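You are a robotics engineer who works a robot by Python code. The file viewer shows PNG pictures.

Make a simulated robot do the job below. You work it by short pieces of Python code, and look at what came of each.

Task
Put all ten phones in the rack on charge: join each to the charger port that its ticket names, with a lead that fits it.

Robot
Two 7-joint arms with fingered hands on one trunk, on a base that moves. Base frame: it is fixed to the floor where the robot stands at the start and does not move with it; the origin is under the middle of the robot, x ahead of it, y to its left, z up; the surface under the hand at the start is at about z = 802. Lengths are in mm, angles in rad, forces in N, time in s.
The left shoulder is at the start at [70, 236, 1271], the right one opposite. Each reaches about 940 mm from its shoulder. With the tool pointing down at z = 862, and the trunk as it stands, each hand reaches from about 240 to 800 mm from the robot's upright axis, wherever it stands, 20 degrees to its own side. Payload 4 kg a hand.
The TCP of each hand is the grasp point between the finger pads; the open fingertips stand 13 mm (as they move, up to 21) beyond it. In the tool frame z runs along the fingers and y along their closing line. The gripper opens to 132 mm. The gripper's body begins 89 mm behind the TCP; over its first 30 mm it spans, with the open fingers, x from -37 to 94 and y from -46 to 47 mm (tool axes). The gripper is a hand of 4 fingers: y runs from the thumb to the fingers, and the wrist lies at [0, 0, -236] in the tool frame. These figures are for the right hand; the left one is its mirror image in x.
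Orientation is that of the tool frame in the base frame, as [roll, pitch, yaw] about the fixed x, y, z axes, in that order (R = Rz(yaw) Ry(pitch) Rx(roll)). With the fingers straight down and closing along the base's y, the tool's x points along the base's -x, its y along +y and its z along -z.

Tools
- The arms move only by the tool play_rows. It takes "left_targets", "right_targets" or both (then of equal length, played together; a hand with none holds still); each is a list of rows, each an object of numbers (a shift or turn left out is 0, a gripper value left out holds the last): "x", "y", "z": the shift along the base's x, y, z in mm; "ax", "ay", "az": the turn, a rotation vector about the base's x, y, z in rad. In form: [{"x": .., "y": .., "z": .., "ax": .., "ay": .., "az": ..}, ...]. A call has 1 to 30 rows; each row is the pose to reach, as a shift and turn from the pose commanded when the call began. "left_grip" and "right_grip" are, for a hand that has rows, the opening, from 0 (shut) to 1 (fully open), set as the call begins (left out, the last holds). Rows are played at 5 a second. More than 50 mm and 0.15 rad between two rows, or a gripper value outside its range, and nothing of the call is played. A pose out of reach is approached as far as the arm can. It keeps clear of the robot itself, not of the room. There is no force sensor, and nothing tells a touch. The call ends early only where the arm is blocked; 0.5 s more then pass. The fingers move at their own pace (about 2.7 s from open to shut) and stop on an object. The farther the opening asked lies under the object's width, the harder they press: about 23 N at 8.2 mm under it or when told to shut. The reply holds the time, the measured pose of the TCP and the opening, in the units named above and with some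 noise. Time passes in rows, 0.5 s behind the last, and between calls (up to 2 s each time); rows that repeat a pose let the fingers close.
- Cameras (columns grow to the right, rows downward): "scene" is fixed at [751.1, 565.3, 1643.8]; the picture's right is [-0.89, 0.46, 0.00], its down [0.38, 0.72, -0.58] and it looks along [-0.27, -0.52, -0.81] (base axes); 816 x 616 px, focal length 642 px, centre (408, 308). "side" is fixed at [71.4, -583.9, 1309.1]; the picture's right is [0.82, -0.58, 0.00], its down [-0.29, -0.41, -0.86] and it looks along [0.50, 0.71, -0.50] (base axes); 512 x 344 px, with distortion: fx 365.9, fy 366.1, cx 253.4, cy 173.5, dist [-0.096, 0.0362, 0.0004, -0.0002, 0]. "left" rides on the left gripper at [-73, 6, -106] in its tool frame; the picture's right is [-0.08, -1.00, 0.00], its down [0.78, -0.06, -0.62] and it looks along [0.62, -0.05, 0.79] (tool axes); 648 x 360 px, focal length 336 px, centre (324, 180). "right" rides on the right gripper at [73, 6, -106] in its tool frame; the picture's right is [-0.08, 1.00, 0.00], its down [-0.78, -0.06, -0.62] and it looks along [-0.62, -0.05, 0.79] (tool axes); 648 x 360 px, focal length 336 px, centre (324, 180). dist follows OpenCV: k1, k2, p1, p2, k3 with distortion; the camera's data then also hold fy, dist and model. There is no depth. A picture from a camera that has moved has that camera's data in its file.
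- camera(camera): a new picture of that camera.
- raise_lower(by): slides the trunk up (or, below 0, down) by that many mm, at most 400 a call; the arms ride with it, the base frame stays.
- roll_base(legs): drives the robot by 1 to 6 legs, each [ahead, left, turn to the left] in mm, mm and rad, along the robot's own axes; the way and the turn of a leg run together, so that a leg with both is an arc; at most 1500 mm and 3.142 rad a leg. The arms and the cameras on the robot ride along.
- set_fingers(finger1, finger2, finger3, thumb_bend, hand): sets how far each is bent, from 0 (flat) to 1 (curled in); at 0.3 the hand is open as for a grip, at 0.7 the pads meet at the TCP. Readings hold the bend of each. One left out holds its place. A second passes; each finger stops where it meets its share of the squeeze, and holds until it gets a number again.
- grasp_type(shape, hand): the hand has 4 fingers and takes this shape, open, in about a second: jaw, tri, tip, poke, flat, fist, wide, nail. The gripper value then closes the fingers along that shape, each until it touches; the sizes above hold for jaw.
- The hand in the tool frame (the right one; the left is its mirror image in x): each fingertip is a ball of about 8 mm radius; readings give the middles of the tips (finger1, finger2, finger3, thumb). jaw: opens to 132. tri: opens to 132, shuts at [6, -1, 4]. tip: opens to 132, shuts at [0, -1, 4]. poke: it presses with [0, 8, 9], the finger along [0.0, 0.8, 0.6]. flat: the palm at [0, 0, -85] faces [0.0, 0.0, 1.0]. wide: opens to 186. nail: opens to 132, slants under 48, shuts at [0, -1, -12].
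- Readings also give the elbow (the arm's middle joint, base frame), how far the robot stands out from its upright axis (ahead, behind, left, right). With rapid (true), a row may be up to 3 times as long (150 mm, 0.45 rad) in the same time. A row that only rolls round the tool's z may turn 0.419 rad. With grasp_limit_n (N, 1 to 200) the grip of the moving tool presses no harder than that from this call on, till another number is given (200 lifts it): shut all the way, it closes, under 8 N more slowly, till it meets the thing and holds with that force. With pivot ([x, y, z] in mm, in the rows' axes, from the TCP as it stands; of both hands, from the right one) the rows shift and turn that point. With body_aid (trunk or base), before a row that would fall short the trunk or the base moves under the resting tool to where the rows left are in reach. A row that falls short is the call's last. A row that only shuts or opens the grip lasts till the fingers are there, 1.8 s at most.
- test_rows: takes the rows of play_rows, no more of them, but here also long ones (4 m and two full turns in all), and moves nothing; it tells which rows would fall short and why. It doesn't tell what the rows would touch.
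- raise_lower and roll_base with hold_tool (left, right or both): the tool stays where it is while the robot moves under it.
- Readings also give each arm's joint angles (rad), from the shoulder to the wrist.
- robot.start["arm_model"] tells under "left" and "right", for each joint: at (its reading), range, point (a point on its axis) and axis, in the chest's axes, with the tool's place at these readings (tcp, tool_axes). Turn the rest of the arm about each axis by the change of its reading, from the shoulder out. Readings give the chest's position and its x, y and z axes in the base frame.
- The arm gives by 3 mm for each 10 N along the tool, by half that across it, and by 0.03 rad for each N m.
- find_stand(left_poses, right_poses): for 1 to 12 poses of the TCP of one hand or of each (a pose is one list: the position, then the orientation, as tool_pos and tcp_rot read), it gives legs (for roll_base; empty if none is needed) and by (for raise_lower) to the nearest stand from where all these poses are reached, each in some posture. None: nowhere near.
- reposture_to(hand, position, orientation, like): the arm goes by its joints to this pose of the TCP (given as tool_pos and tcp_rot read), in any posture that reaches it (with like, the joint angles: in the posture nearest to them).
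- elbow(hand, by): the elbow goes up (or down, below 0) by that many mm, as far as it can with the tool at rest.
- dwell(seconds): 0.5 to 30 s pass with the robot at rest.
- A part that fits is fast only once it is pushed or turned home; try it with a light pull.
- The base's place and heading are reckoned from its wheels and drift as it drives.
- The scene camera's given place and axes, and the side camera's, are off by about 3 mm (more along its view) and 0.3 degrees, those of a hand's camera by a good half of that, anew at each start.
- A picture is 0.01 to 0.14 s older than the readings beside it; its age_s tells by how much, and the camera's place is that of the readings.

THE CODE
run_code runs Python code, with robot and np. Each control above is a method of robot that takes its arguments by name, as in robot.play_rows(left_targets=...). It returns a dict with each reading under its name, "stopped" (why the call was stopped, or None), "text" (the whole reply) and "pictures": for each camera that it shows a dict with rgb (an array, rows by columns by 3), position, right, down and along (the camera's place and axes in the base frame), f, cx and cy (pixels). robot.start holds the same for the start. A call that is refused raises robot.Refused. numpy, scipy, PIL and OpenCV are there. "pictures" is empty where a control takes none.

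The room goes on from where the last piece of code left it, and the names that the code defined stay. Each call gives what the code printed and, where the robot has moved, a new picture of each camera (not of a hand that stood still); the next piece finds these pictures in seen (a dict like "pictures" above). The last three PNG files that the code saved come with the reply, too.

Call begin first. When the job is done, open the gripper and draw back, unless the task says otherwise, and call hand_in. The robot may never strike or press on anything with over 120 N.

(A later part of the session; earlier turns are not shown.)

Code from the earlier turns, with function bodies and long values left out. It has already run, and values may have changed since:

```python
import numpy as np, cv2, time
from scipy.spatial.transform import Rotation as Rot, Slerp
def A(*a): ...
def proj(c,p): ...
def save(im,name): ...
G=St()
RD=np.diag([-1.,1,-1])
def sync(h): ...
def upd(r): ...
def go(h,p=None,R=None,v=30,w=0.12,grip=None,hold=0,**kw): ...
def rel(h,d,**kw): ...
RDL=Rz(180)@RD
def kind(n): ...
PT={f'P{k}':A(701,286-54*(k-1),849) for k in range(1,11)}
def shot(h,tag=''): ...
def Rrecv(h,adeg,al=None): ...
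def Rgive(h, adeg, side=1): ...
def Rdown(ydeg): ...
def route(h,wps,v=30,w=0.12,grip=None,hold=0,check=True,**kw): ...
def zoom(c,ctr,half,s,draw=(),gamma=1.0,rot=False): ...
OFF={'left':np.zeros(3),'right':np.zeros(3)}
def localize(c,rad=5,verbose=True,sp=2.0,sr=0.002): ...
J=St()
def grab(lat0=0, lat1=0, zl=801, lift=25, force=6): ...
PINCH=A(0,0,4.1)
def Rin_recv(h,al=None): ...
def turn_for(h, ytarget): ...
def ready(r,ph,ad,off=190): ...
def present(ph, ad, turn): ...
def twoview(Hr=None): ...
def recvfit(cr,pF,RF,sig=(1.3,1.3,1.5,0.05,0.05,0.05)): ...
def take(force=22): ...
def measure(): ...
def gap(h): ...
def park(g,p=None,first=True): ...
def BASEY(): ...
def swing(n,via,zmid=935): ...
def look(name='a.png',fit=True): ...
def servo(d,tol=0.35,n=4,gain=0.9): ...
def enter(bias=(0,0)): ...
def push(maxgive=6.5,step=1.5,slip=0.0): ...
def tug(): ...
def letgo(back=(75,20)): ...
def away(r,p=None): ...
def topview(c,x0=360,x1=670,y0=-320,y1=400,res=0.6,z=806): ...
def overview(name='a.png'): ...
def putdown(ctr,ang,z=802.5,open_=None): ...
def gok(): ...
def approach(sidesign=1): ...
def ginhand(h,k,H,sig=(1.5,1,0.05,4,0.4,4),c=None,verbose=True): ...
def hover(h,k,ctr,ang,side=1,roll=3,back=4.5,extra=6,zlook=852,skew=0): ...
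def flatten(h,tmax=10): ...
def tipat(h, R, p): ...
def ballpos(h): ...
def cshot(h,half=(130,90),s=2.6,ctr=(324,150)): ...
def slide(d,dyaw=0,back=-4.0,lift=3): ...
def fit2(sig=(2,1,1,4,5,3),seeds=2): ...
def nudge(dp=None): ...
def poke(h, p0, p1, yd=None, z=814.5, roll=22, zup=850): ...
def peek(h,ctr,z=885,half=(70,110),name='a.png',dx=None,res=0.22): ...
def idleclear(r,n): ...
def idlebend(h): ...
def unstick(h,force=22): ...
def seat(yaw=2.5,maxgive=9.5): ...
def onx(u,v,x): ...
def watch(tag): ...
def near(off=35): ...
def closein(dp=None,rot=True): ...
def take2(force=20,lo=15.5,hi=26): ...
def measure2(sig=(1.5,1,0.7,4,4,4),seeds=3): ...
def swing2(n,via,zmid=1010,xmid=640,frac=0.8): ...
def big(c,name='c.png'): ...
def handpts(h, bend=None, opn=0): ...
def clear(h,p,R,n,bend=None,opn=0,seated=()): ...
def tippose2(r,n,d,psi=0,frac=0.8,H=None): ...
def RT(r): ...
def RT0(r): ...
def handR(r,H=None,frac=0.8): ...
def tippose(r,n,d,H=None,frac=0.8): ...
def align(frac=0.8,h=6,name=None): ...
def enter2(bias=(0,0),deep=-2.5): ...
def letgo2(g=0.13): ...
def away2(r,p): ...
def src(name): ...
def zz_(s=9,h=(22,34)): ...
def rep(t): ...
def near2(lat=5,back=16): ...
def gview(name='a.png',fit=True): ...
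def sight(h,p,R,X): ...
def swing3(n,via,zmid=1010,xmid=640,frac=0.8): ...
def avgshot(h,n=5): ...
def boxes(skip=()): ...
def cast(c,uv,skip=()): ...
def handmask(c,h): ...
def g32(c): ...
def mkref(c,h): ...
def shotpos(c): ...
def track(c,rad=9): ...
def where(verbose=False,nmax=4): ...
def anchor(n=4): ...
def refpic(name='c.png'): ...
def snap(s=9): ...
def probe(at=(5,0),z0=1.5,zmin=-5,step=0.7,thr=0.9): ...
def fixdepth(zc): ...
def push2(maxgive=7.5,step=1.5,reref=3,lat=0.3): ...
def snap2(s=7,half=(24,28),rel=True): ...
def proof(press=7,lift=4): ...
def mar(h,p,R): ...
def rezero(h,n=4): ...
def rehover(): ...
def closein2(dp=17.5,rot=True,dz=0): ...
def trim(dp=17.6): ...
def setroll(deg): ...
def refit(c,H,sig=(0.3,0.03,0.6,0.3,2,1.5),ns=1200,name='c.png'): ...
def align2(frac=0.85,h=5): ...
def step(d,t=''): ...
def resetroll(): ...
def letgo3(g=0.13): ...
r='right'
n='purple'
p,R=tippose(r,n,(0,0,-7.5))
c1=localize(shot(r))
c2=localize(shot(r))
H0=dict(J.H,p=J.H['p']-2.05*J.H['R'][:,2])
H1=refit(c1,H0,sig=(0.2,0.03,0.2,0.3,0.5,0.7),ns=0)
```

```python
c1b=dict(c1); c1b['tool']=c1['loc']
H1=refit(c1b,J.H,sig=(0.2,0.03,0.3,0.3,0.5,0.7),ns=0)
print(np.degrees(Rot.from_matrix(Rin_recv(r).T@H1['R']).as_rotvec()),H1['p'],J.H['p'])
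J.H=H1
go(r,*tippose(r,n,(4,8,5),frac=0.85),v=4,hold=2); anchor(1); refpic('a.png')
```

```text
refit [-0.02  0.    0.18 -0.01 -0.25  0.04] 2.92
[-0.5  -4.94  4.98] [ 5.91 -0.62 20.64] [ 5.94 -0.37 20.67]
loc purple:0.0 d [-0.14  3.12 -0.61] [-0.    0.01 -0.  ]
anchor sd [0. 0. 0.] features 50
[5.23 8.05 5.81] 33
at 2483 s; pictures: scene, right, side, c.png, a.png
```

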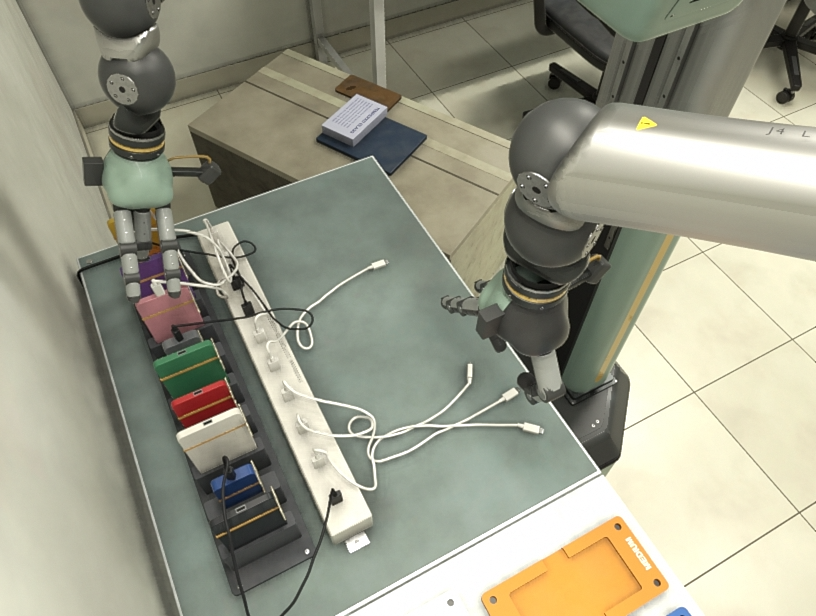

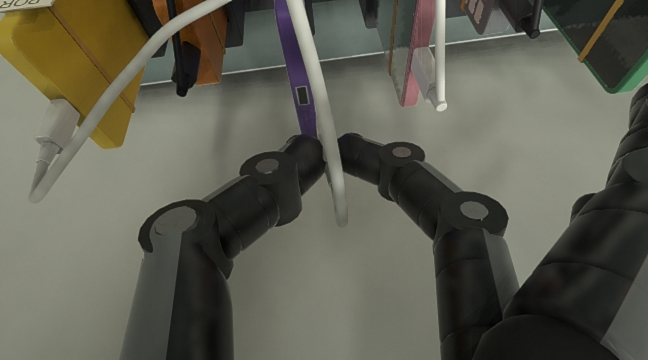

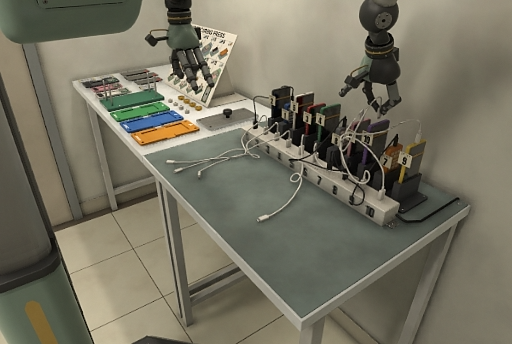

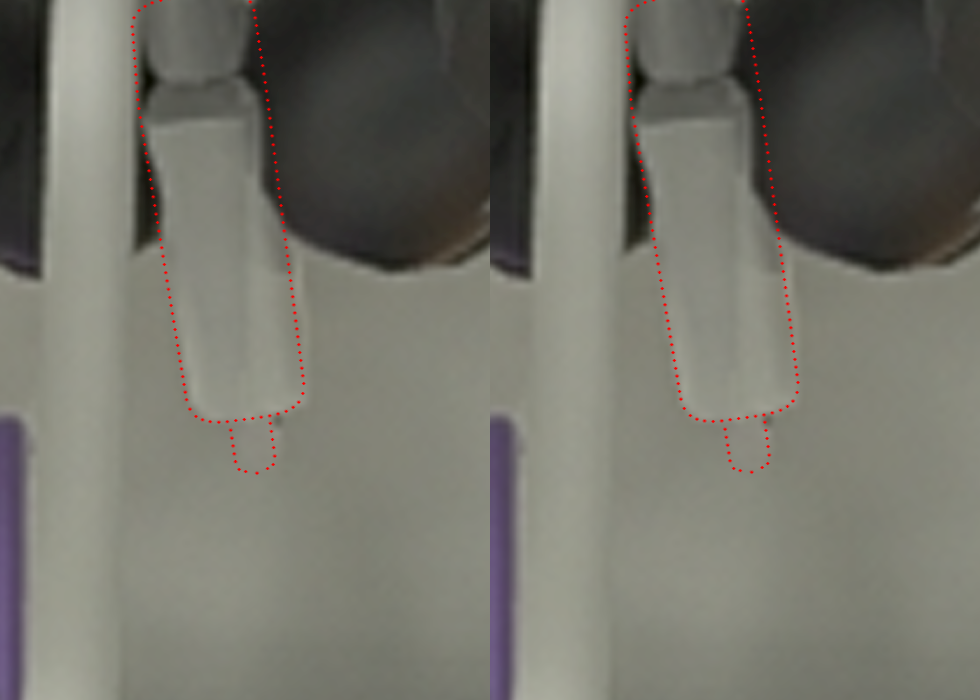

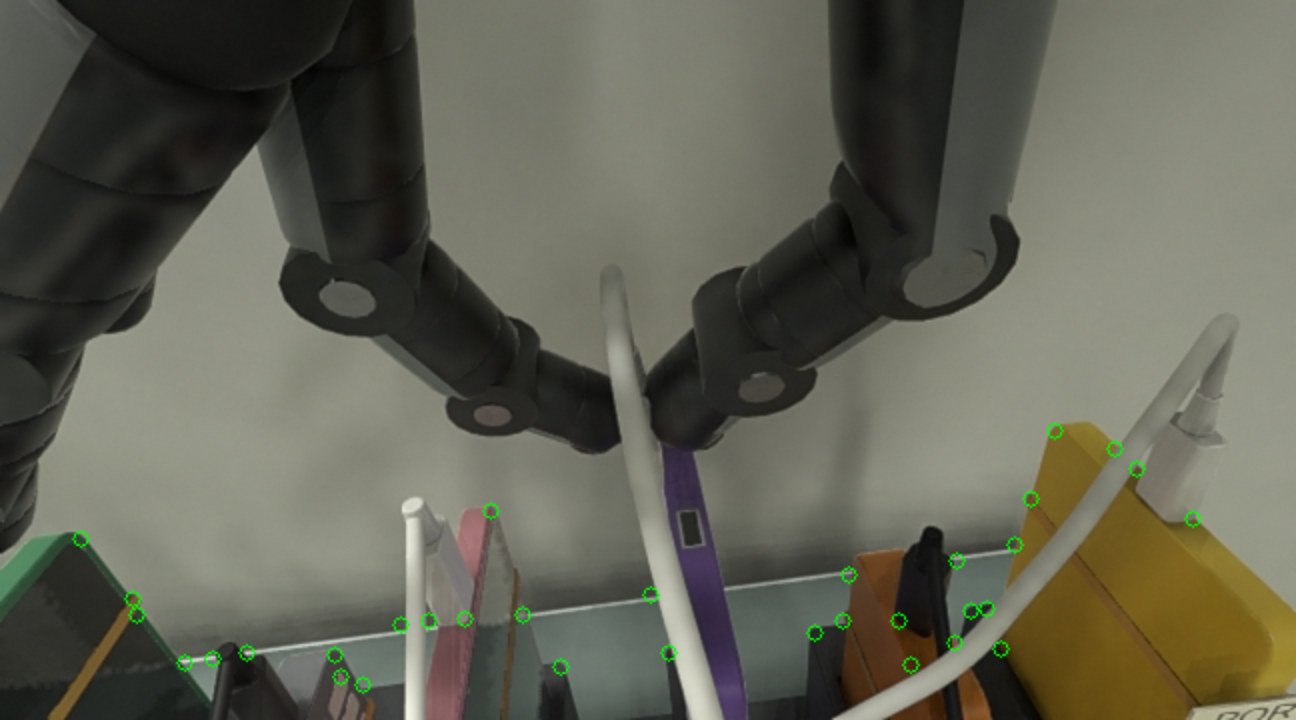

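```python
open('lib20.py','a').write('''
def snap(s=9):
    q=PT[J.n]; D=[]
    if kind(J.n)!='round':
        D=[('pt2',q+A(4.9*a,1.9*b,0)) for a in(-1,1) for b in(-1,1)]
    ctr=proj(J.c,q+A(0,0,4)); im=zoom(J.c,ctr,(17,24),s,rot=False).astype(float); lo,hi=np.percentile(im,0.5),np.percentile(im,99.5)
    im=np.ascontiguousarray((np.clip((im-lo)/(hi-lo),0,1)**0.85*255).astype(np.uint8))
    for _,x in D: cv2.circle(im,tuple(int(round(v)) for v in (proj(J.c,x)-ctr+A(17,24))*s),2,(0,255,0),-1)
    return im[::-1,::-1].copy()
''')
t=open('lib20.py').read(); exec(t[t.rindex('def snap(s=9)'):])
zc=probe(at=(11,0),z0=2); print(zc)
```

```text
at [10.64  0.54  5.74] lag [-0.32  4.31  0.41] n 7
at [11.74  0.43  1.34] lag [1.1  3.84 0.13] n 10
[11.13  0.04  0.46] give [-0.55 -0.27 -0.1 ] 9
[11.15  0.03  0.44] give [-0.53 -0.29  0.58] 8
[10.76 -0.29 -0.04] give [-1.02 -0.66  0.8 ] 9
[10.54 -0.33 -0.02] give [-1.24 -0.69  1.51] 9
-0.023617823851850517
at 2493 s; pictures: scene, right, side, b.png
```

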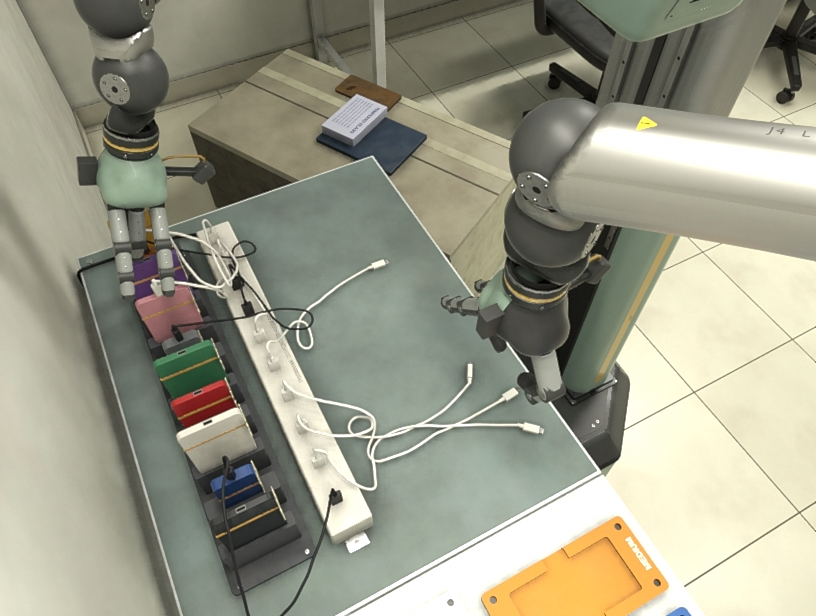

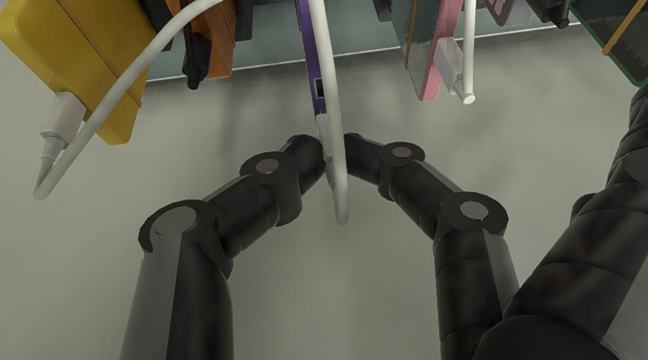

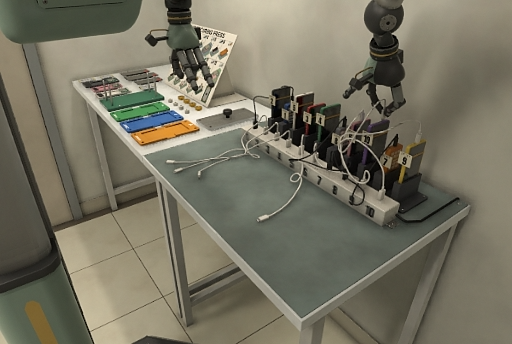

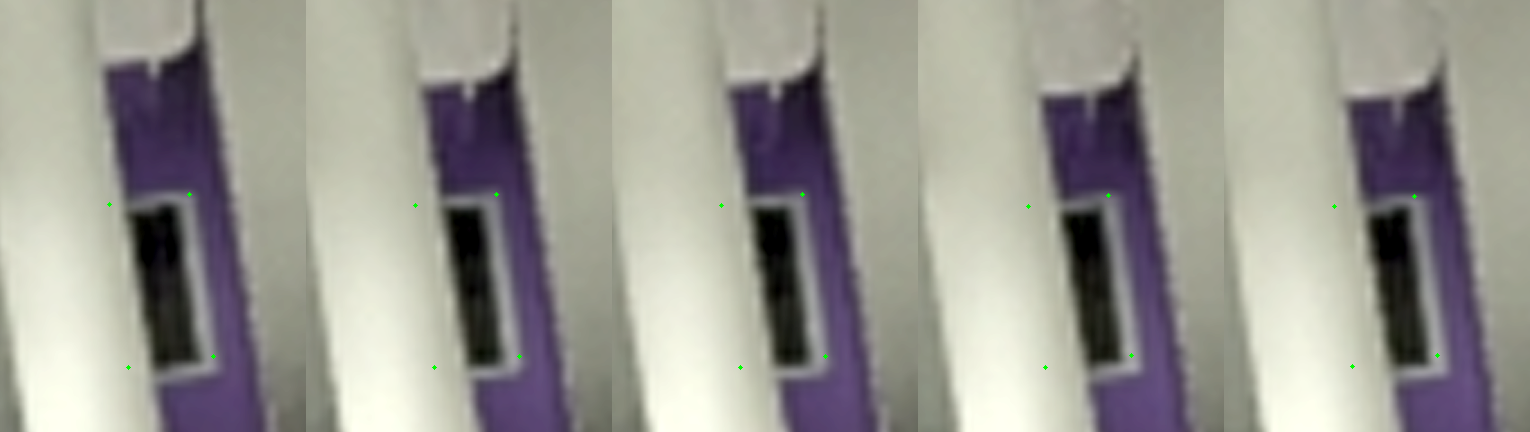

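```python
servo(A(J.e[0],J.e[1],2.5),n=1); J.ims=[]
servo(A(-0.5,0.4,2.5),tol=0.3); J.ims.append(snap()); J.b0=J.lag.copy()
servo(A(-0.5,0.4,0.8),tol=0.3,n=2); J.ims.append(snap()); save(np.hstack(J.ims),'a.png')
```

```text
at [11.01  0.23  2.2 ] lag [ 0.43  3.64 -0.21] n 7
at [-0.28  0.1   1.72] lag [1.1  3.69 0.63] n 6
at [-0.55  0.43  1.21] lag [1.05 3.18 1.31] n 6
at 2499 s; pictures: scene, right, side, a.png
```

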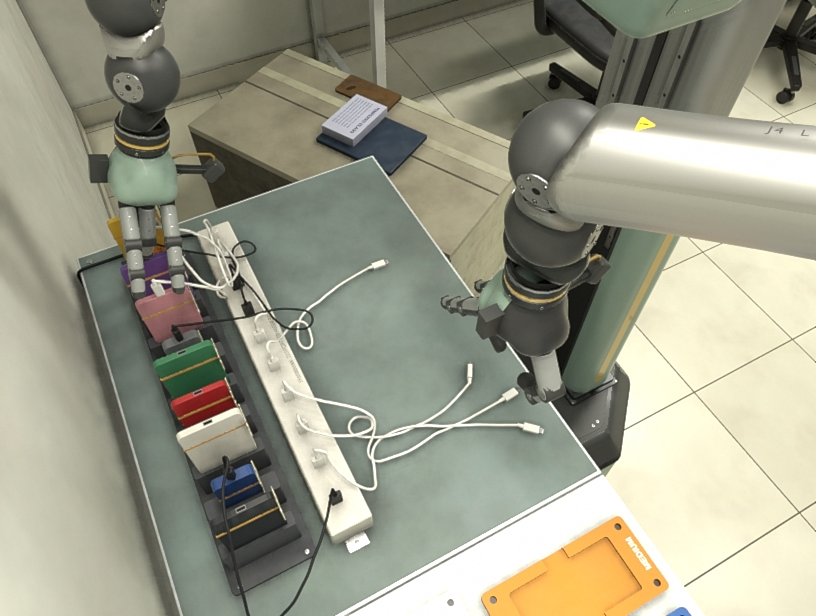

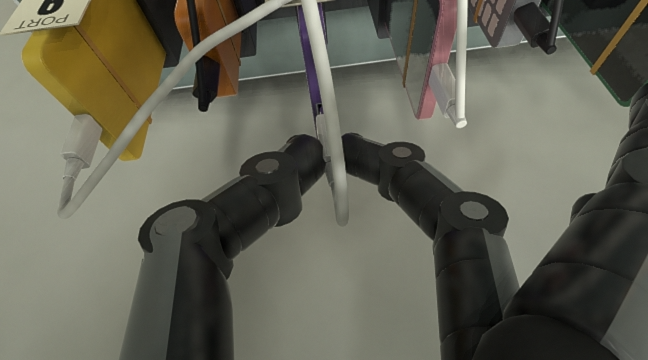

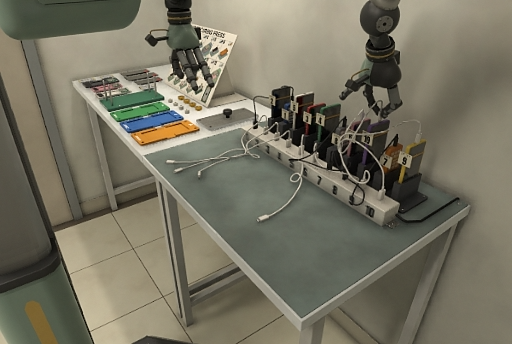

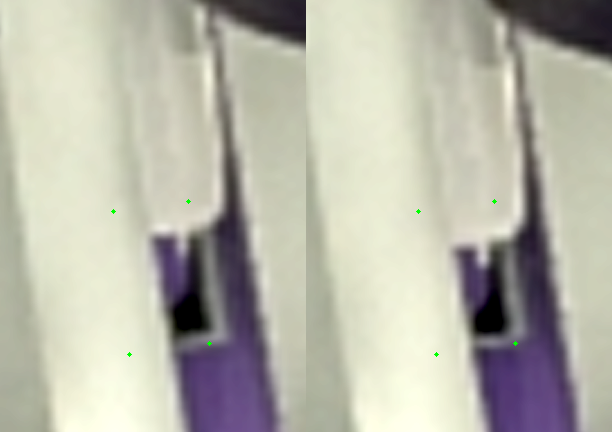

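```python
mkref(J.c,'right'); J.b0=J.lag.copy(); J.b0[2]-=0.5
step((0,0,-1.2)); step((0,0,-1.2)); step((0,0,-1.0)); save(np.hstack(J.ims[-4:]),'a.png')
```

```text
[0.11 1.03 0.47] give [0.63 0.57 0.95] 30
 [ 0.12  1.41 -0.63] give [0.68 0.95 1.05] 31
 [-0.06  1.25 -0.65] give [0.47 0.79 2.03] 27
at 2501 s; pictures: scene, side, a.png
```

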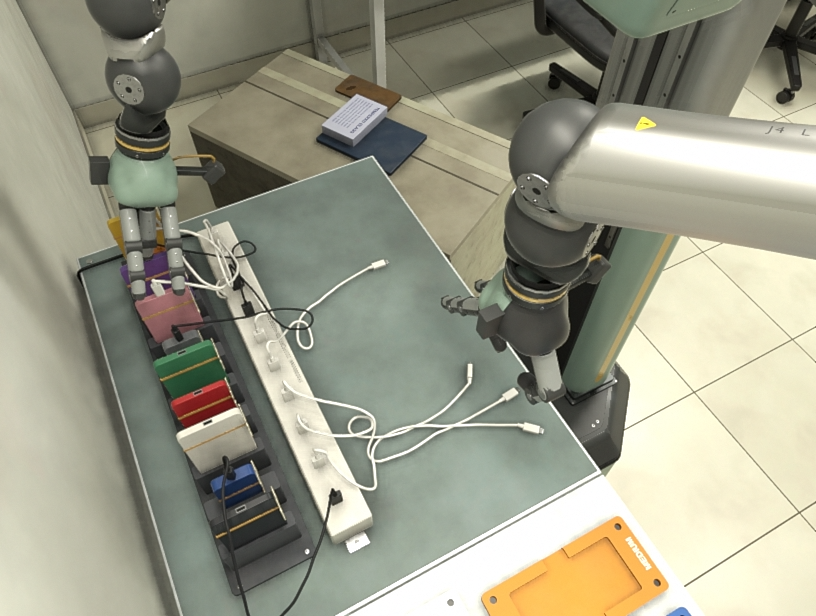

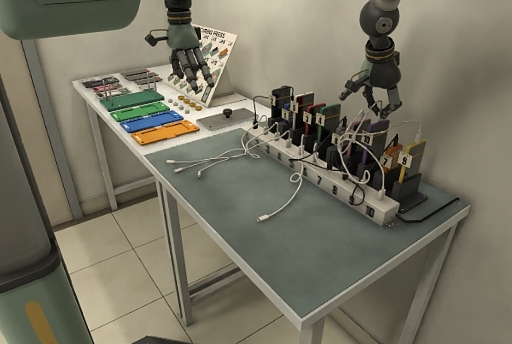

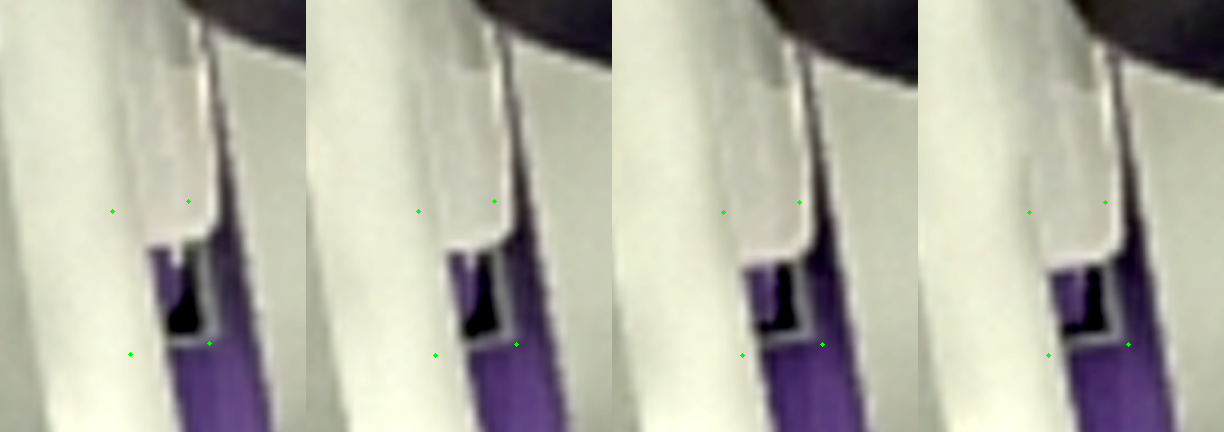

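```python
step((0,-0.3,0)); ok=push2(lat=0.0,step=1.3,maxgive=7.5); print(ok)
if ok: proof(6,3.5)
```

```text
[-0.05  1.24 -0.65] give [0.49 1.09 2.03] 27
push [-0.77  1.14 -1.27] give 2.7 21
push [-0.21  0.92 -1.34] give 3.9 21
push [ 0.16  0.63 -2.35] give 4.2 17
push [-0.    0.8  -3.14] give 4.7 15
push [-0.09  1.04 -3.65] give 5.5 9
push [ 0.07  1.16 -3.9 ] give 6.6 35
push [-0.44  0.32 -6.76] give 5.0 15
push [ 0.    0.26 -7.13] give 6.0 14
relaxed [-0.57  0.8  -6.19] give [0.07 0.62 0.95]
True
now [-0.54  0.76 -6.24] give [0.1  0.55 0.9 ] 23
press [-0.18  0.72 -7.22] give [0.33 0.47 5.91] 16
back [-0.84  0.39 -6.2 ] give [-0.18  0.22  0.94] 16
up [-0.4   0.02 -3.13] give [ 0.12 -0.15  0.5 ] 7
rest [-0.49  0.   -6.17] give [ 0.15 -0.15  0.97] 17
at 2517 s; pictures: scene, right, side, b.png, a.png
```

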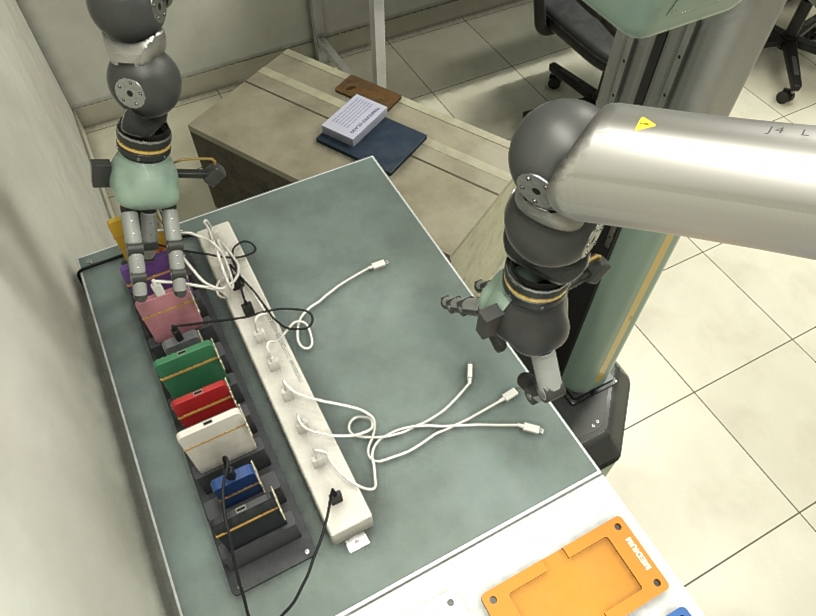

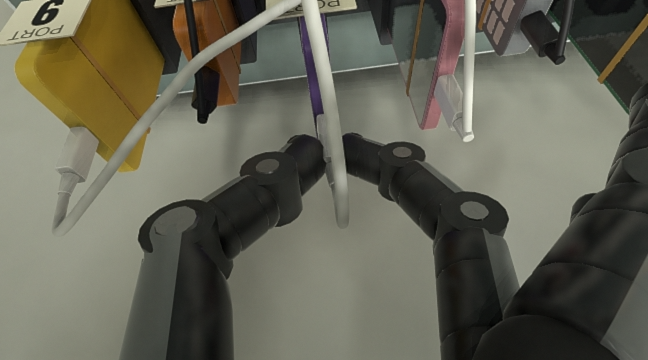

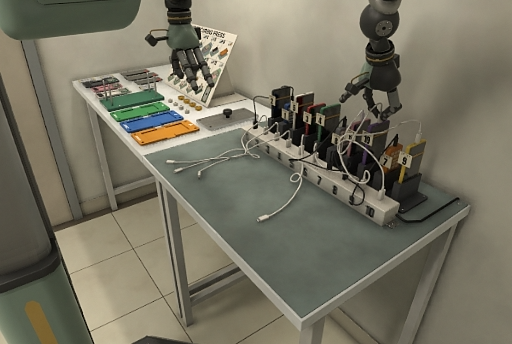

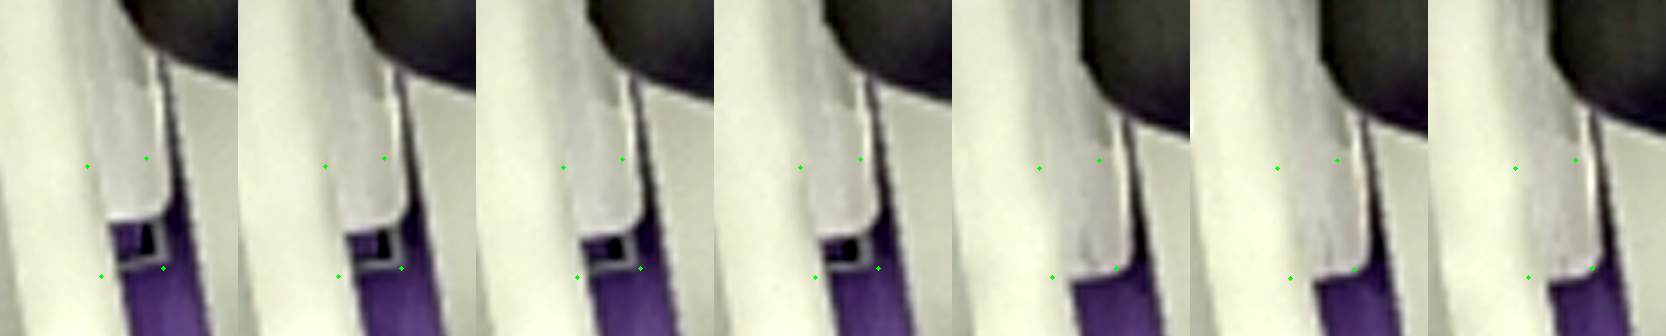

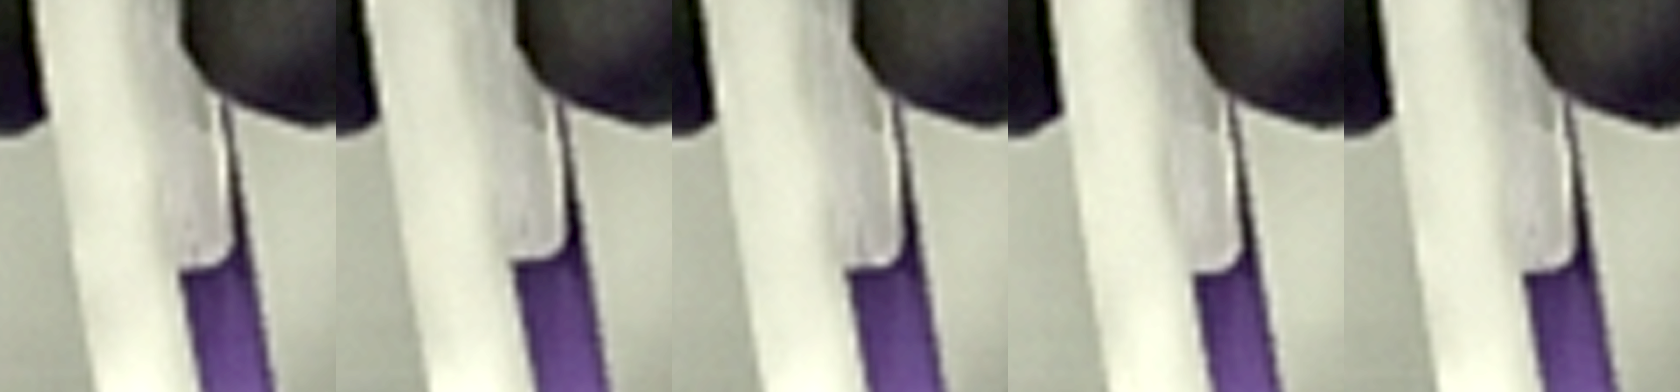

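```python
letgo3()
route('right',[(A(600,-150,1080),RD),(A(500,-250,1050),RD)],v=25,hold=1)
Hn=dict(p=PINCH+Rin_recv('right')[:,0]*18,R=Rin_recv('right'),k='c'); J.psi=0
for by in (9,80,130,170,230):
    sh=A(0,9-by,0); f=lambda h,p,R:(mar(h,A(p)+sh,R) or [None])[0]
    print(by,[(m,f('right',*tippose('right',m,(0,0,-7),Hn))) for m in ('green','red','white','black')],'D',f('left',(458,-58,802),Rgive('left',180,1)),'hand',[(y,f('right',(470,y,940),Rrecv('right',55))) for y in (100,200,280)])
overview()
```

```text
9 [('green', 0.23), ('red', 0.05), ('white', None), ('black', None)] D 0.33 hand [(100, 0.16), (200, 0.2), (280, 0.14)]
80 [('green', 0.45), ('red', 0.28), ('white', 0.11), ('black', None)] D 0.12 hand [(100, 0.12), (200, 0.17), (280, 0.2)]
130 [('green', 0.51), ('red', 0.42), ('white', 0.28), ('black', 0.05)] D 0.05 hand [(100, 0.12), (200, 0.16), (280, 0.18)]
170 [('green', 0.51), ('red', 0.5), ('white', 0.4), ('black', 0.05)] D None hand [(100, 0.1), (200, 0.08), (280, 0.16)]
230 [('green', 0.54), ('red', 0.5), ('white', 0.51), ('black', 0.25)] D None hand [(100, 0.18), (200, 0.12), (280, 0.16)]
at 2526 s; pictures: scene, right, side, c.png, a.png
```

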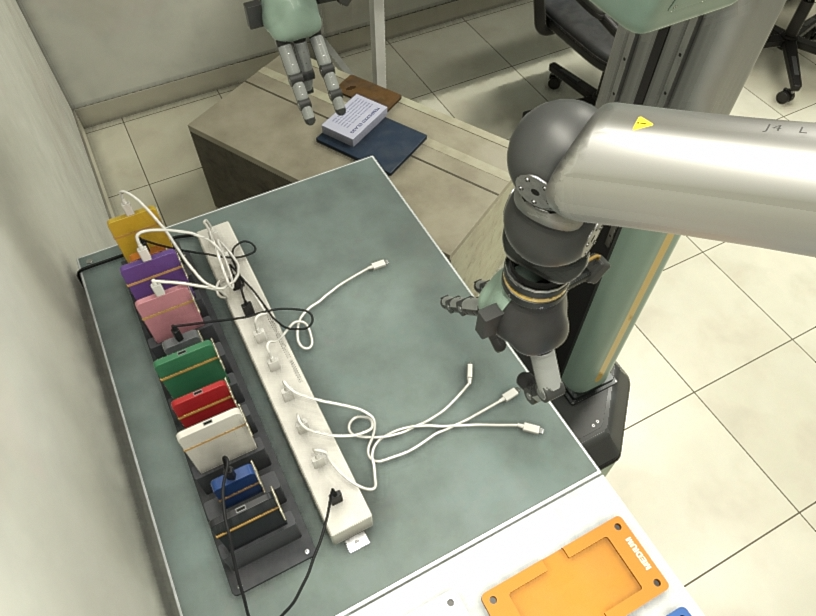

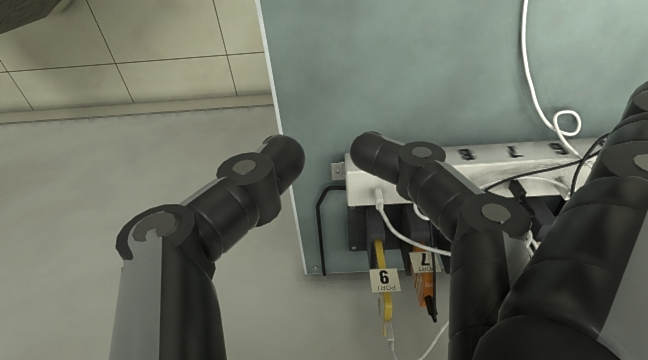

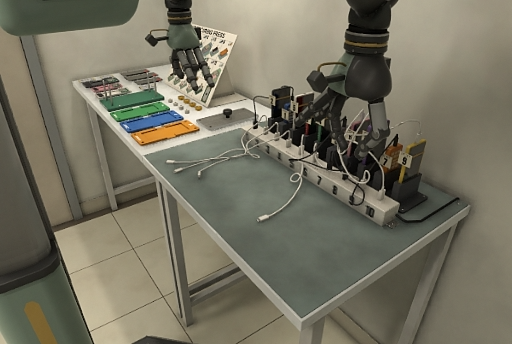

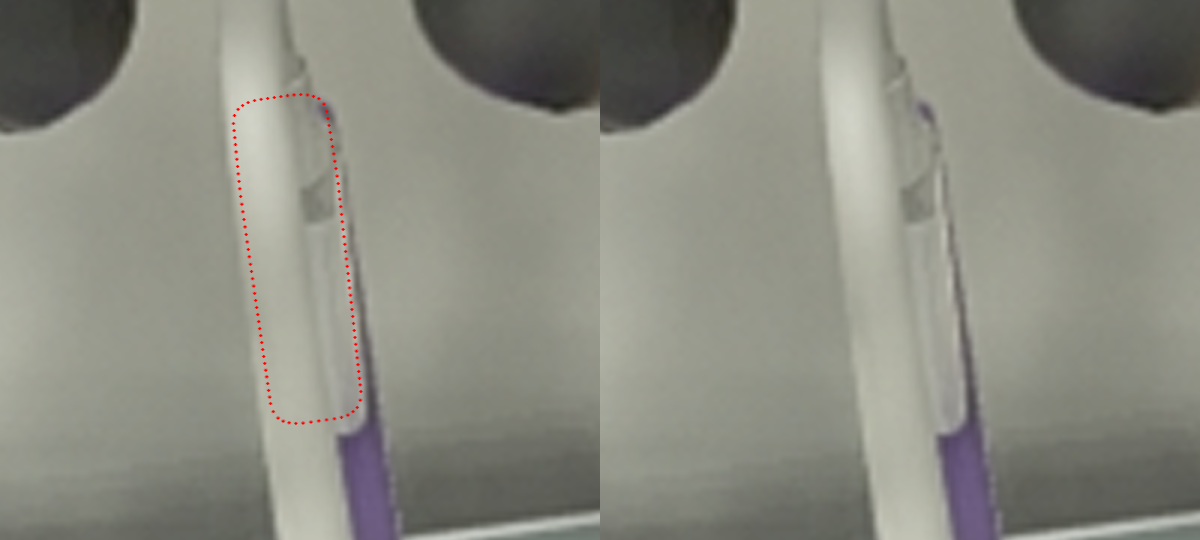

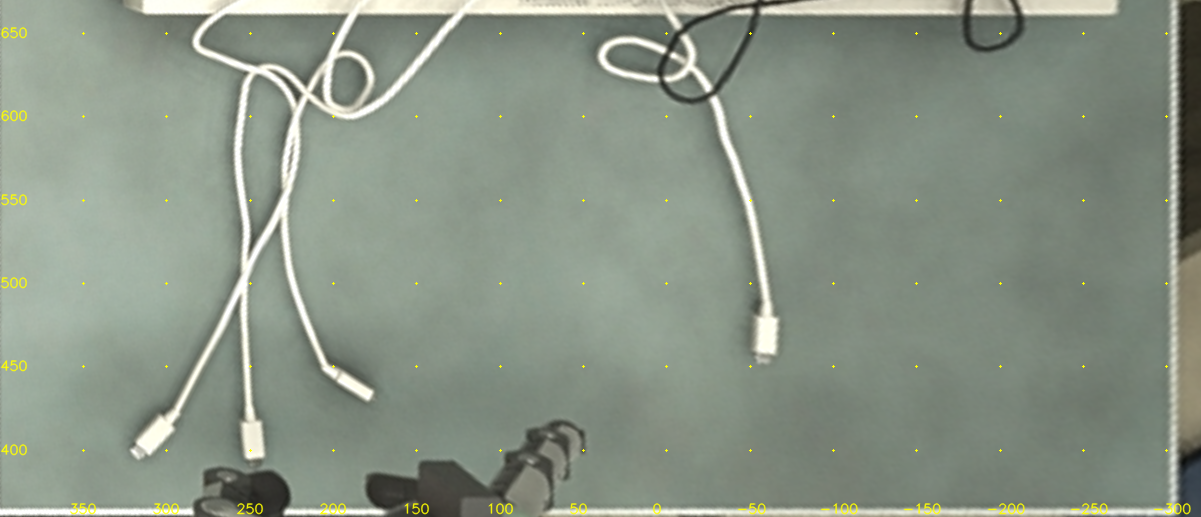

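```python
route('left',[(A(480,80,960),RDL)],v=30)
try: hover('left','c',(466,-59),181,side=1,roll=3,back=6,extra=6)
except RuntimeError as e: print(e)
print(J.err)
if J.s>4:
    rehover(); grab(); print(gok())
    if gok(): putdown((450,25),170); rel('left',A(0,40,90),v=20,hold=1); overview('c.png')
```

```text
look [457.7  -61.8  804.03] 176.44148348409746 5.88
hover [458.27 -61.91 804.  ] 176.6127306185449 5.76 [-0.58  0.04  0.01 -0.03  0.04  0.17]
[0.41 0.37 0.2 ]
hover [458.26 -61.89 804.01] 176.72250700055343 5.69 [ 0.01 -0.04  0.01  0.03 -0.04  0.11]
err [-0.06  0.56  0.2 ]
landed z 800.3
closed 6.6 z 801.9
in giver [-6.43 -2.06 -1.54] rot [-1.69  0.23  0.06] 3.82 w 5.3
True
at 2563 s; pictures: scene, left, side, a.png, b.png, c.png
```

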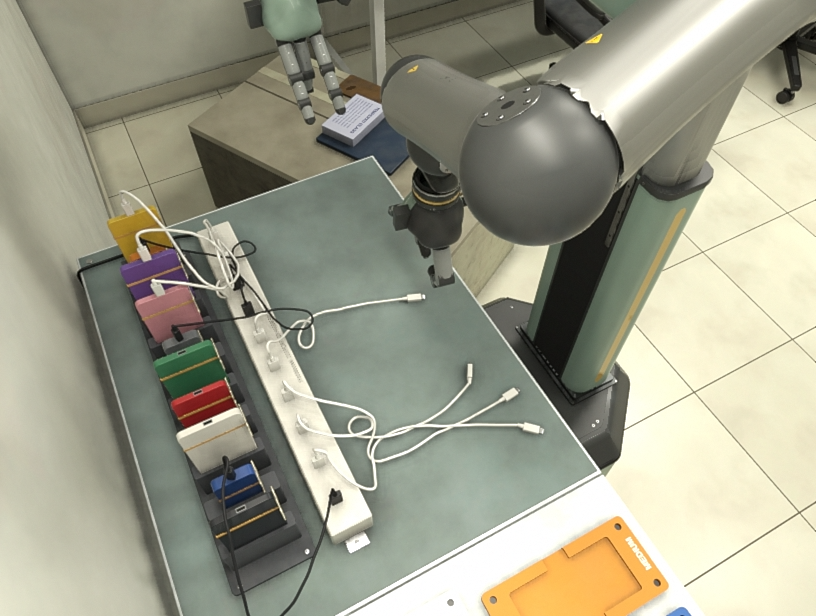

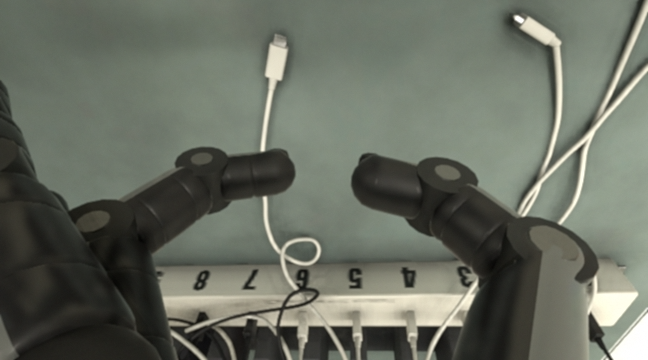

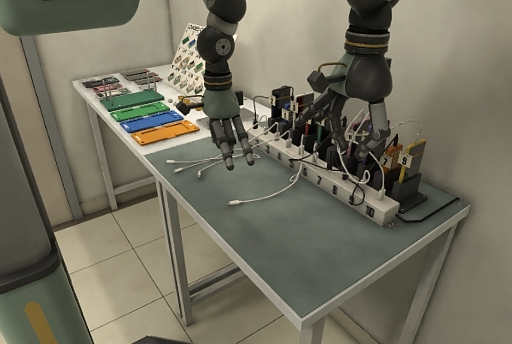

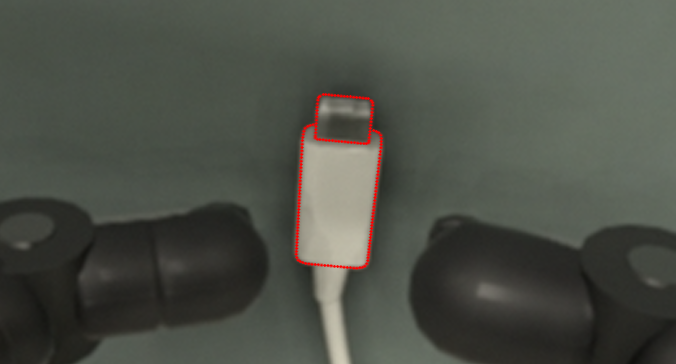

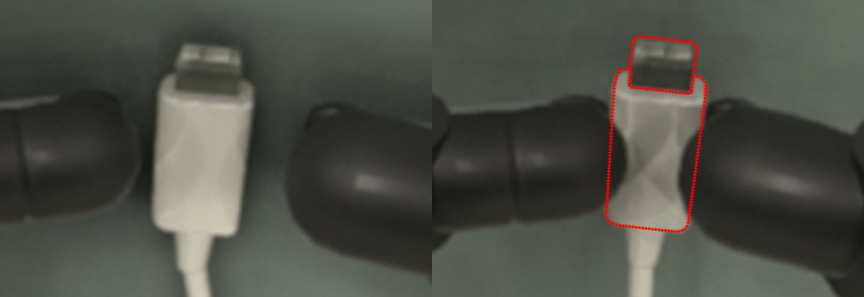

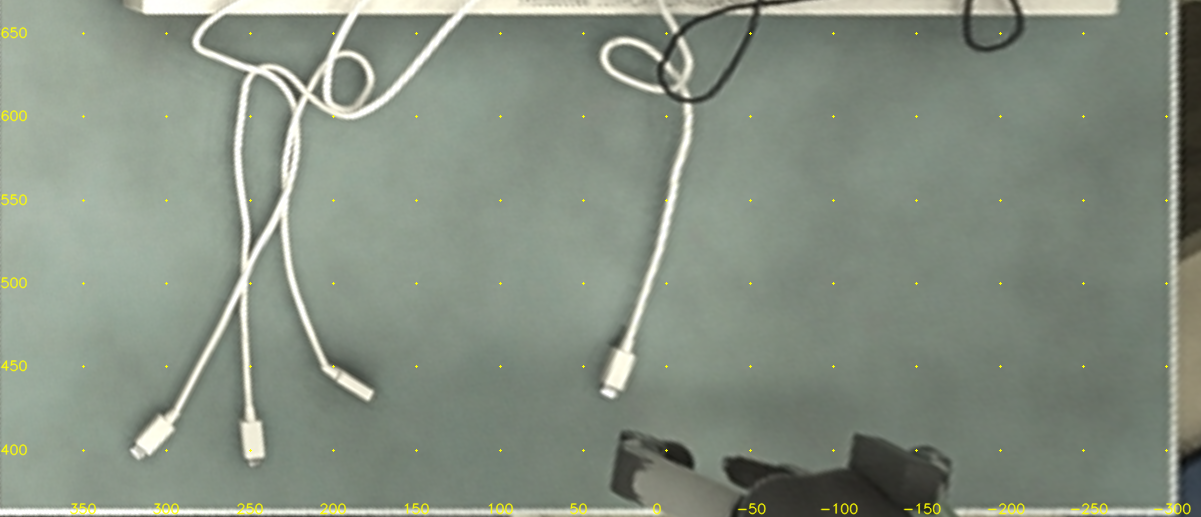

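```python
route('left',[(A(480,250,1020),RDL)],v=30)
upd(robot.roll_base(legs=[[0,133,0.009]])); print(G.last['robot x, y, heading'],G.last['stopped'])
sync('left'); sync('right')
route('left',[(A(570,230,1000),RDL)],v=30,hold=2,grip=0.9); rezero('left',3)
c=localize(shot('left'),rad=7); print(c['n'],c['loc'][0]-c['tool'][0]); dl=c['loc'][0]-c['tool'][0]
route('left',[(A(575,215,930),RDL)],v=20,hold=2); c1=shot('left')
route('left',[(A(590,250,935),Rdown(-140))],v=20,hold=2); c2=shot('left')
ctr=A(625,215,830)
save(np.hstack([zoom(c1,ctr,(150,140),3.1),zoom(c2,ctr,(150,140),3.1)]),'a.png')
```

```text
[117.3, 137.3, 0.004] None
rezero left [-0.4  -2.27  0.8 ] [-0.03 -0.    0.08]
loc red:0.2 D2:0.3 D3:0.1 D4:0.1 Tblack:0.0 Tblue:0.5 Twhite:0.1 Tred:0.1 d [0.4  5.63 0.02] [-0.04 -0.01  0.37]
8 [0.4  5.63 0.02]
at 2575 s; pictures: scene, right, left, side, a.png
```

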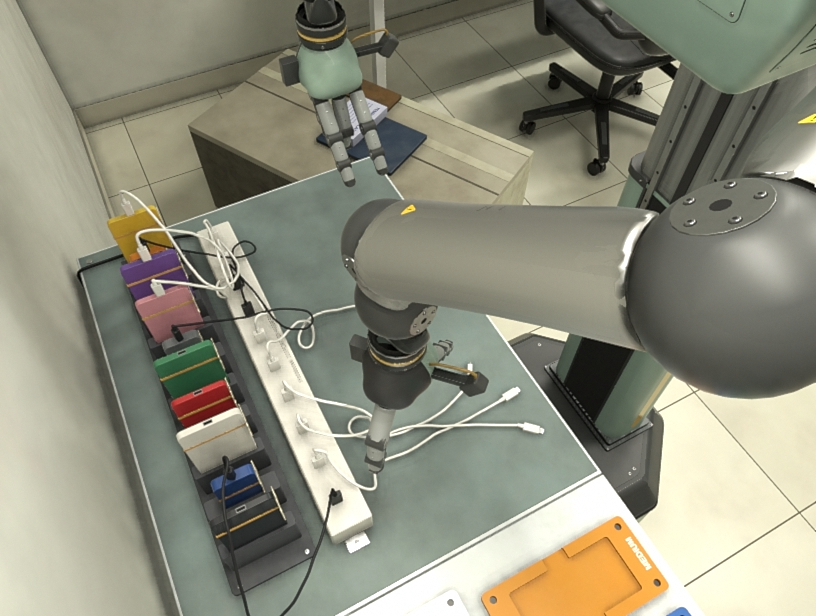

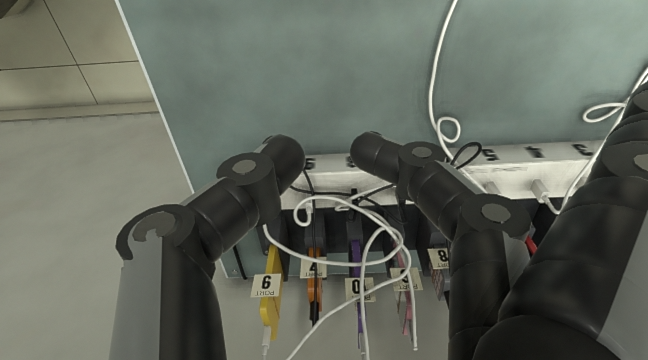

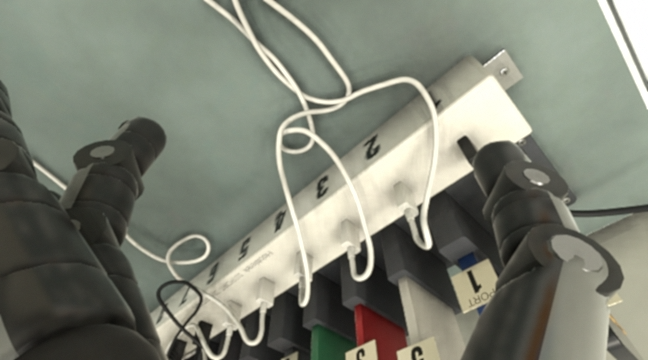

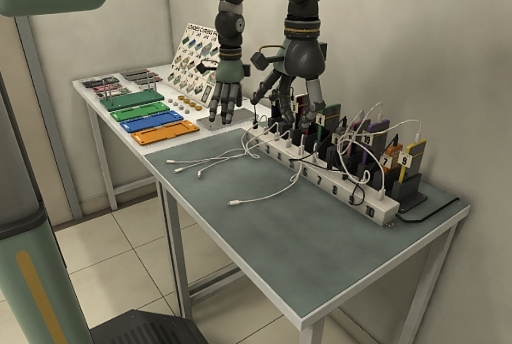

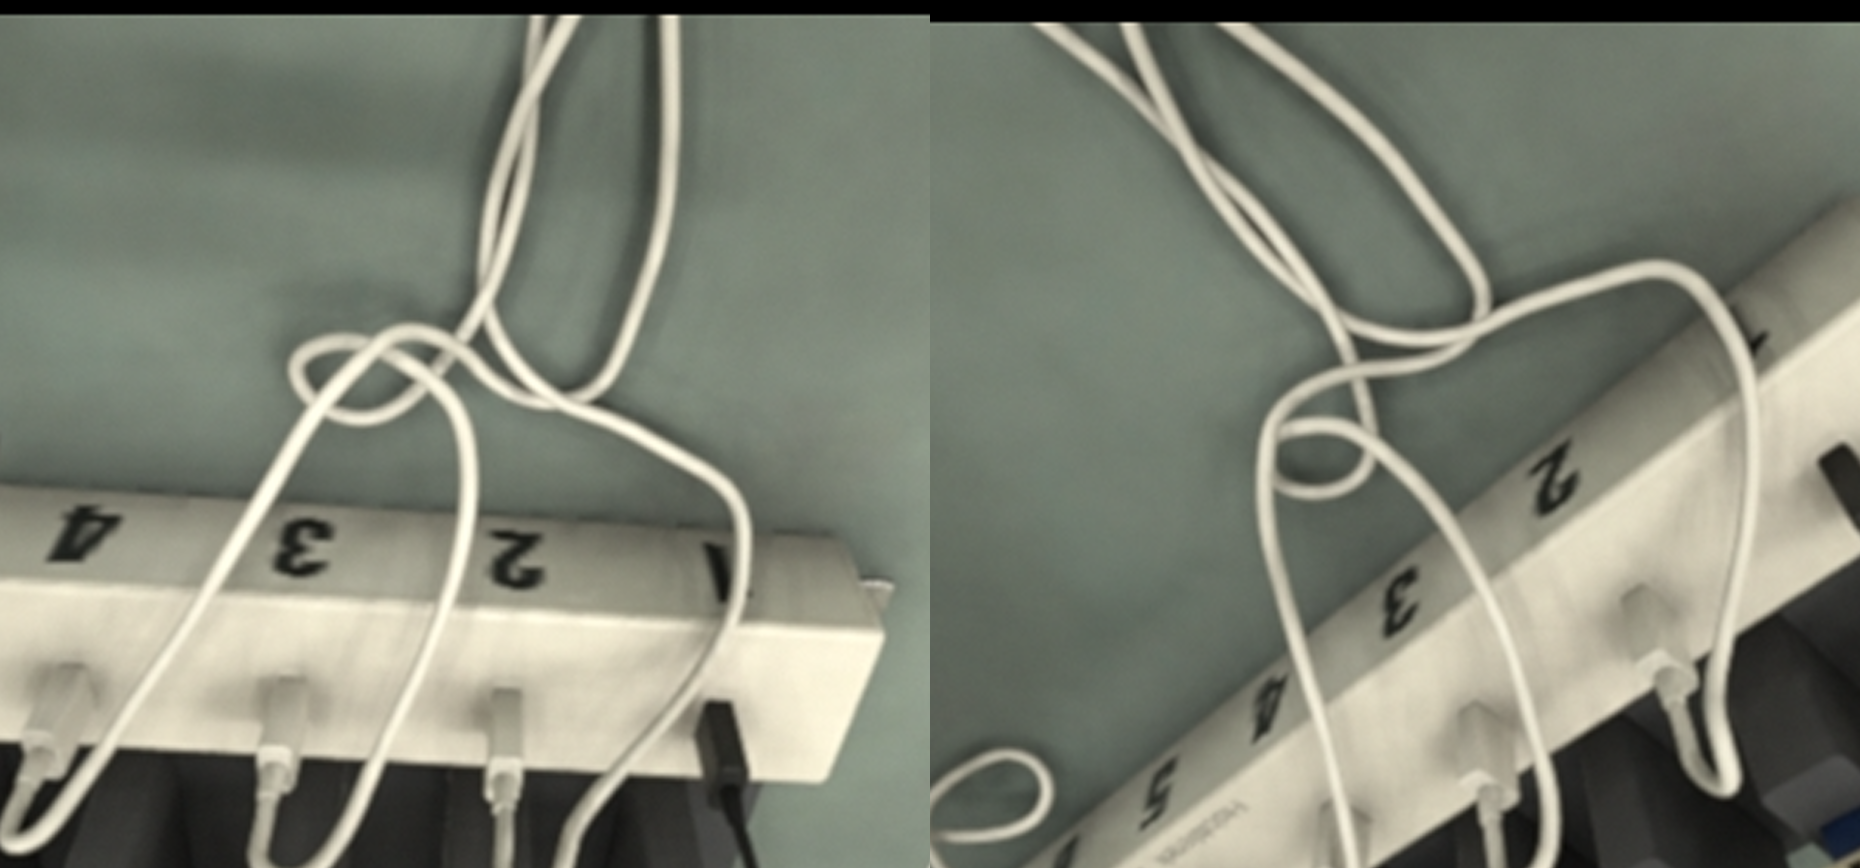

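```python
OFF['left']=A(0.4,5.6,0)
route('right',[(A(570,-20,1020),RD)],v=25,hold=2); rezero('right',3)
c=localize(shot('right'),rad=7); print(c['n'],c['loc'][0]-c['tool'][0]); OFF['right']=c['loc'][0]-c['tool'][0] if c['n']>=3 else A(1.5,5.6,0)
route('right',[(A(480,-170,1040),RD)],v=30)
c=peek('left',(440,200),z=880,half=(60,80),name='a.png',res=0.16)
```

```text
rezero right [-0.2  0.4 -1. ] [ 0.21 -0.   -0.15]
loc green:0.1 D4:0.1 D5:0.2 D7:0.2 D8:0.3 Tgreen:0.1 d [0.58 4.73 0.25] [-0.03 -0.04  0.23]
6 [0.58 4.73 0.25]
at 2583 s; pictures: scene, right, left, side, a.png
```

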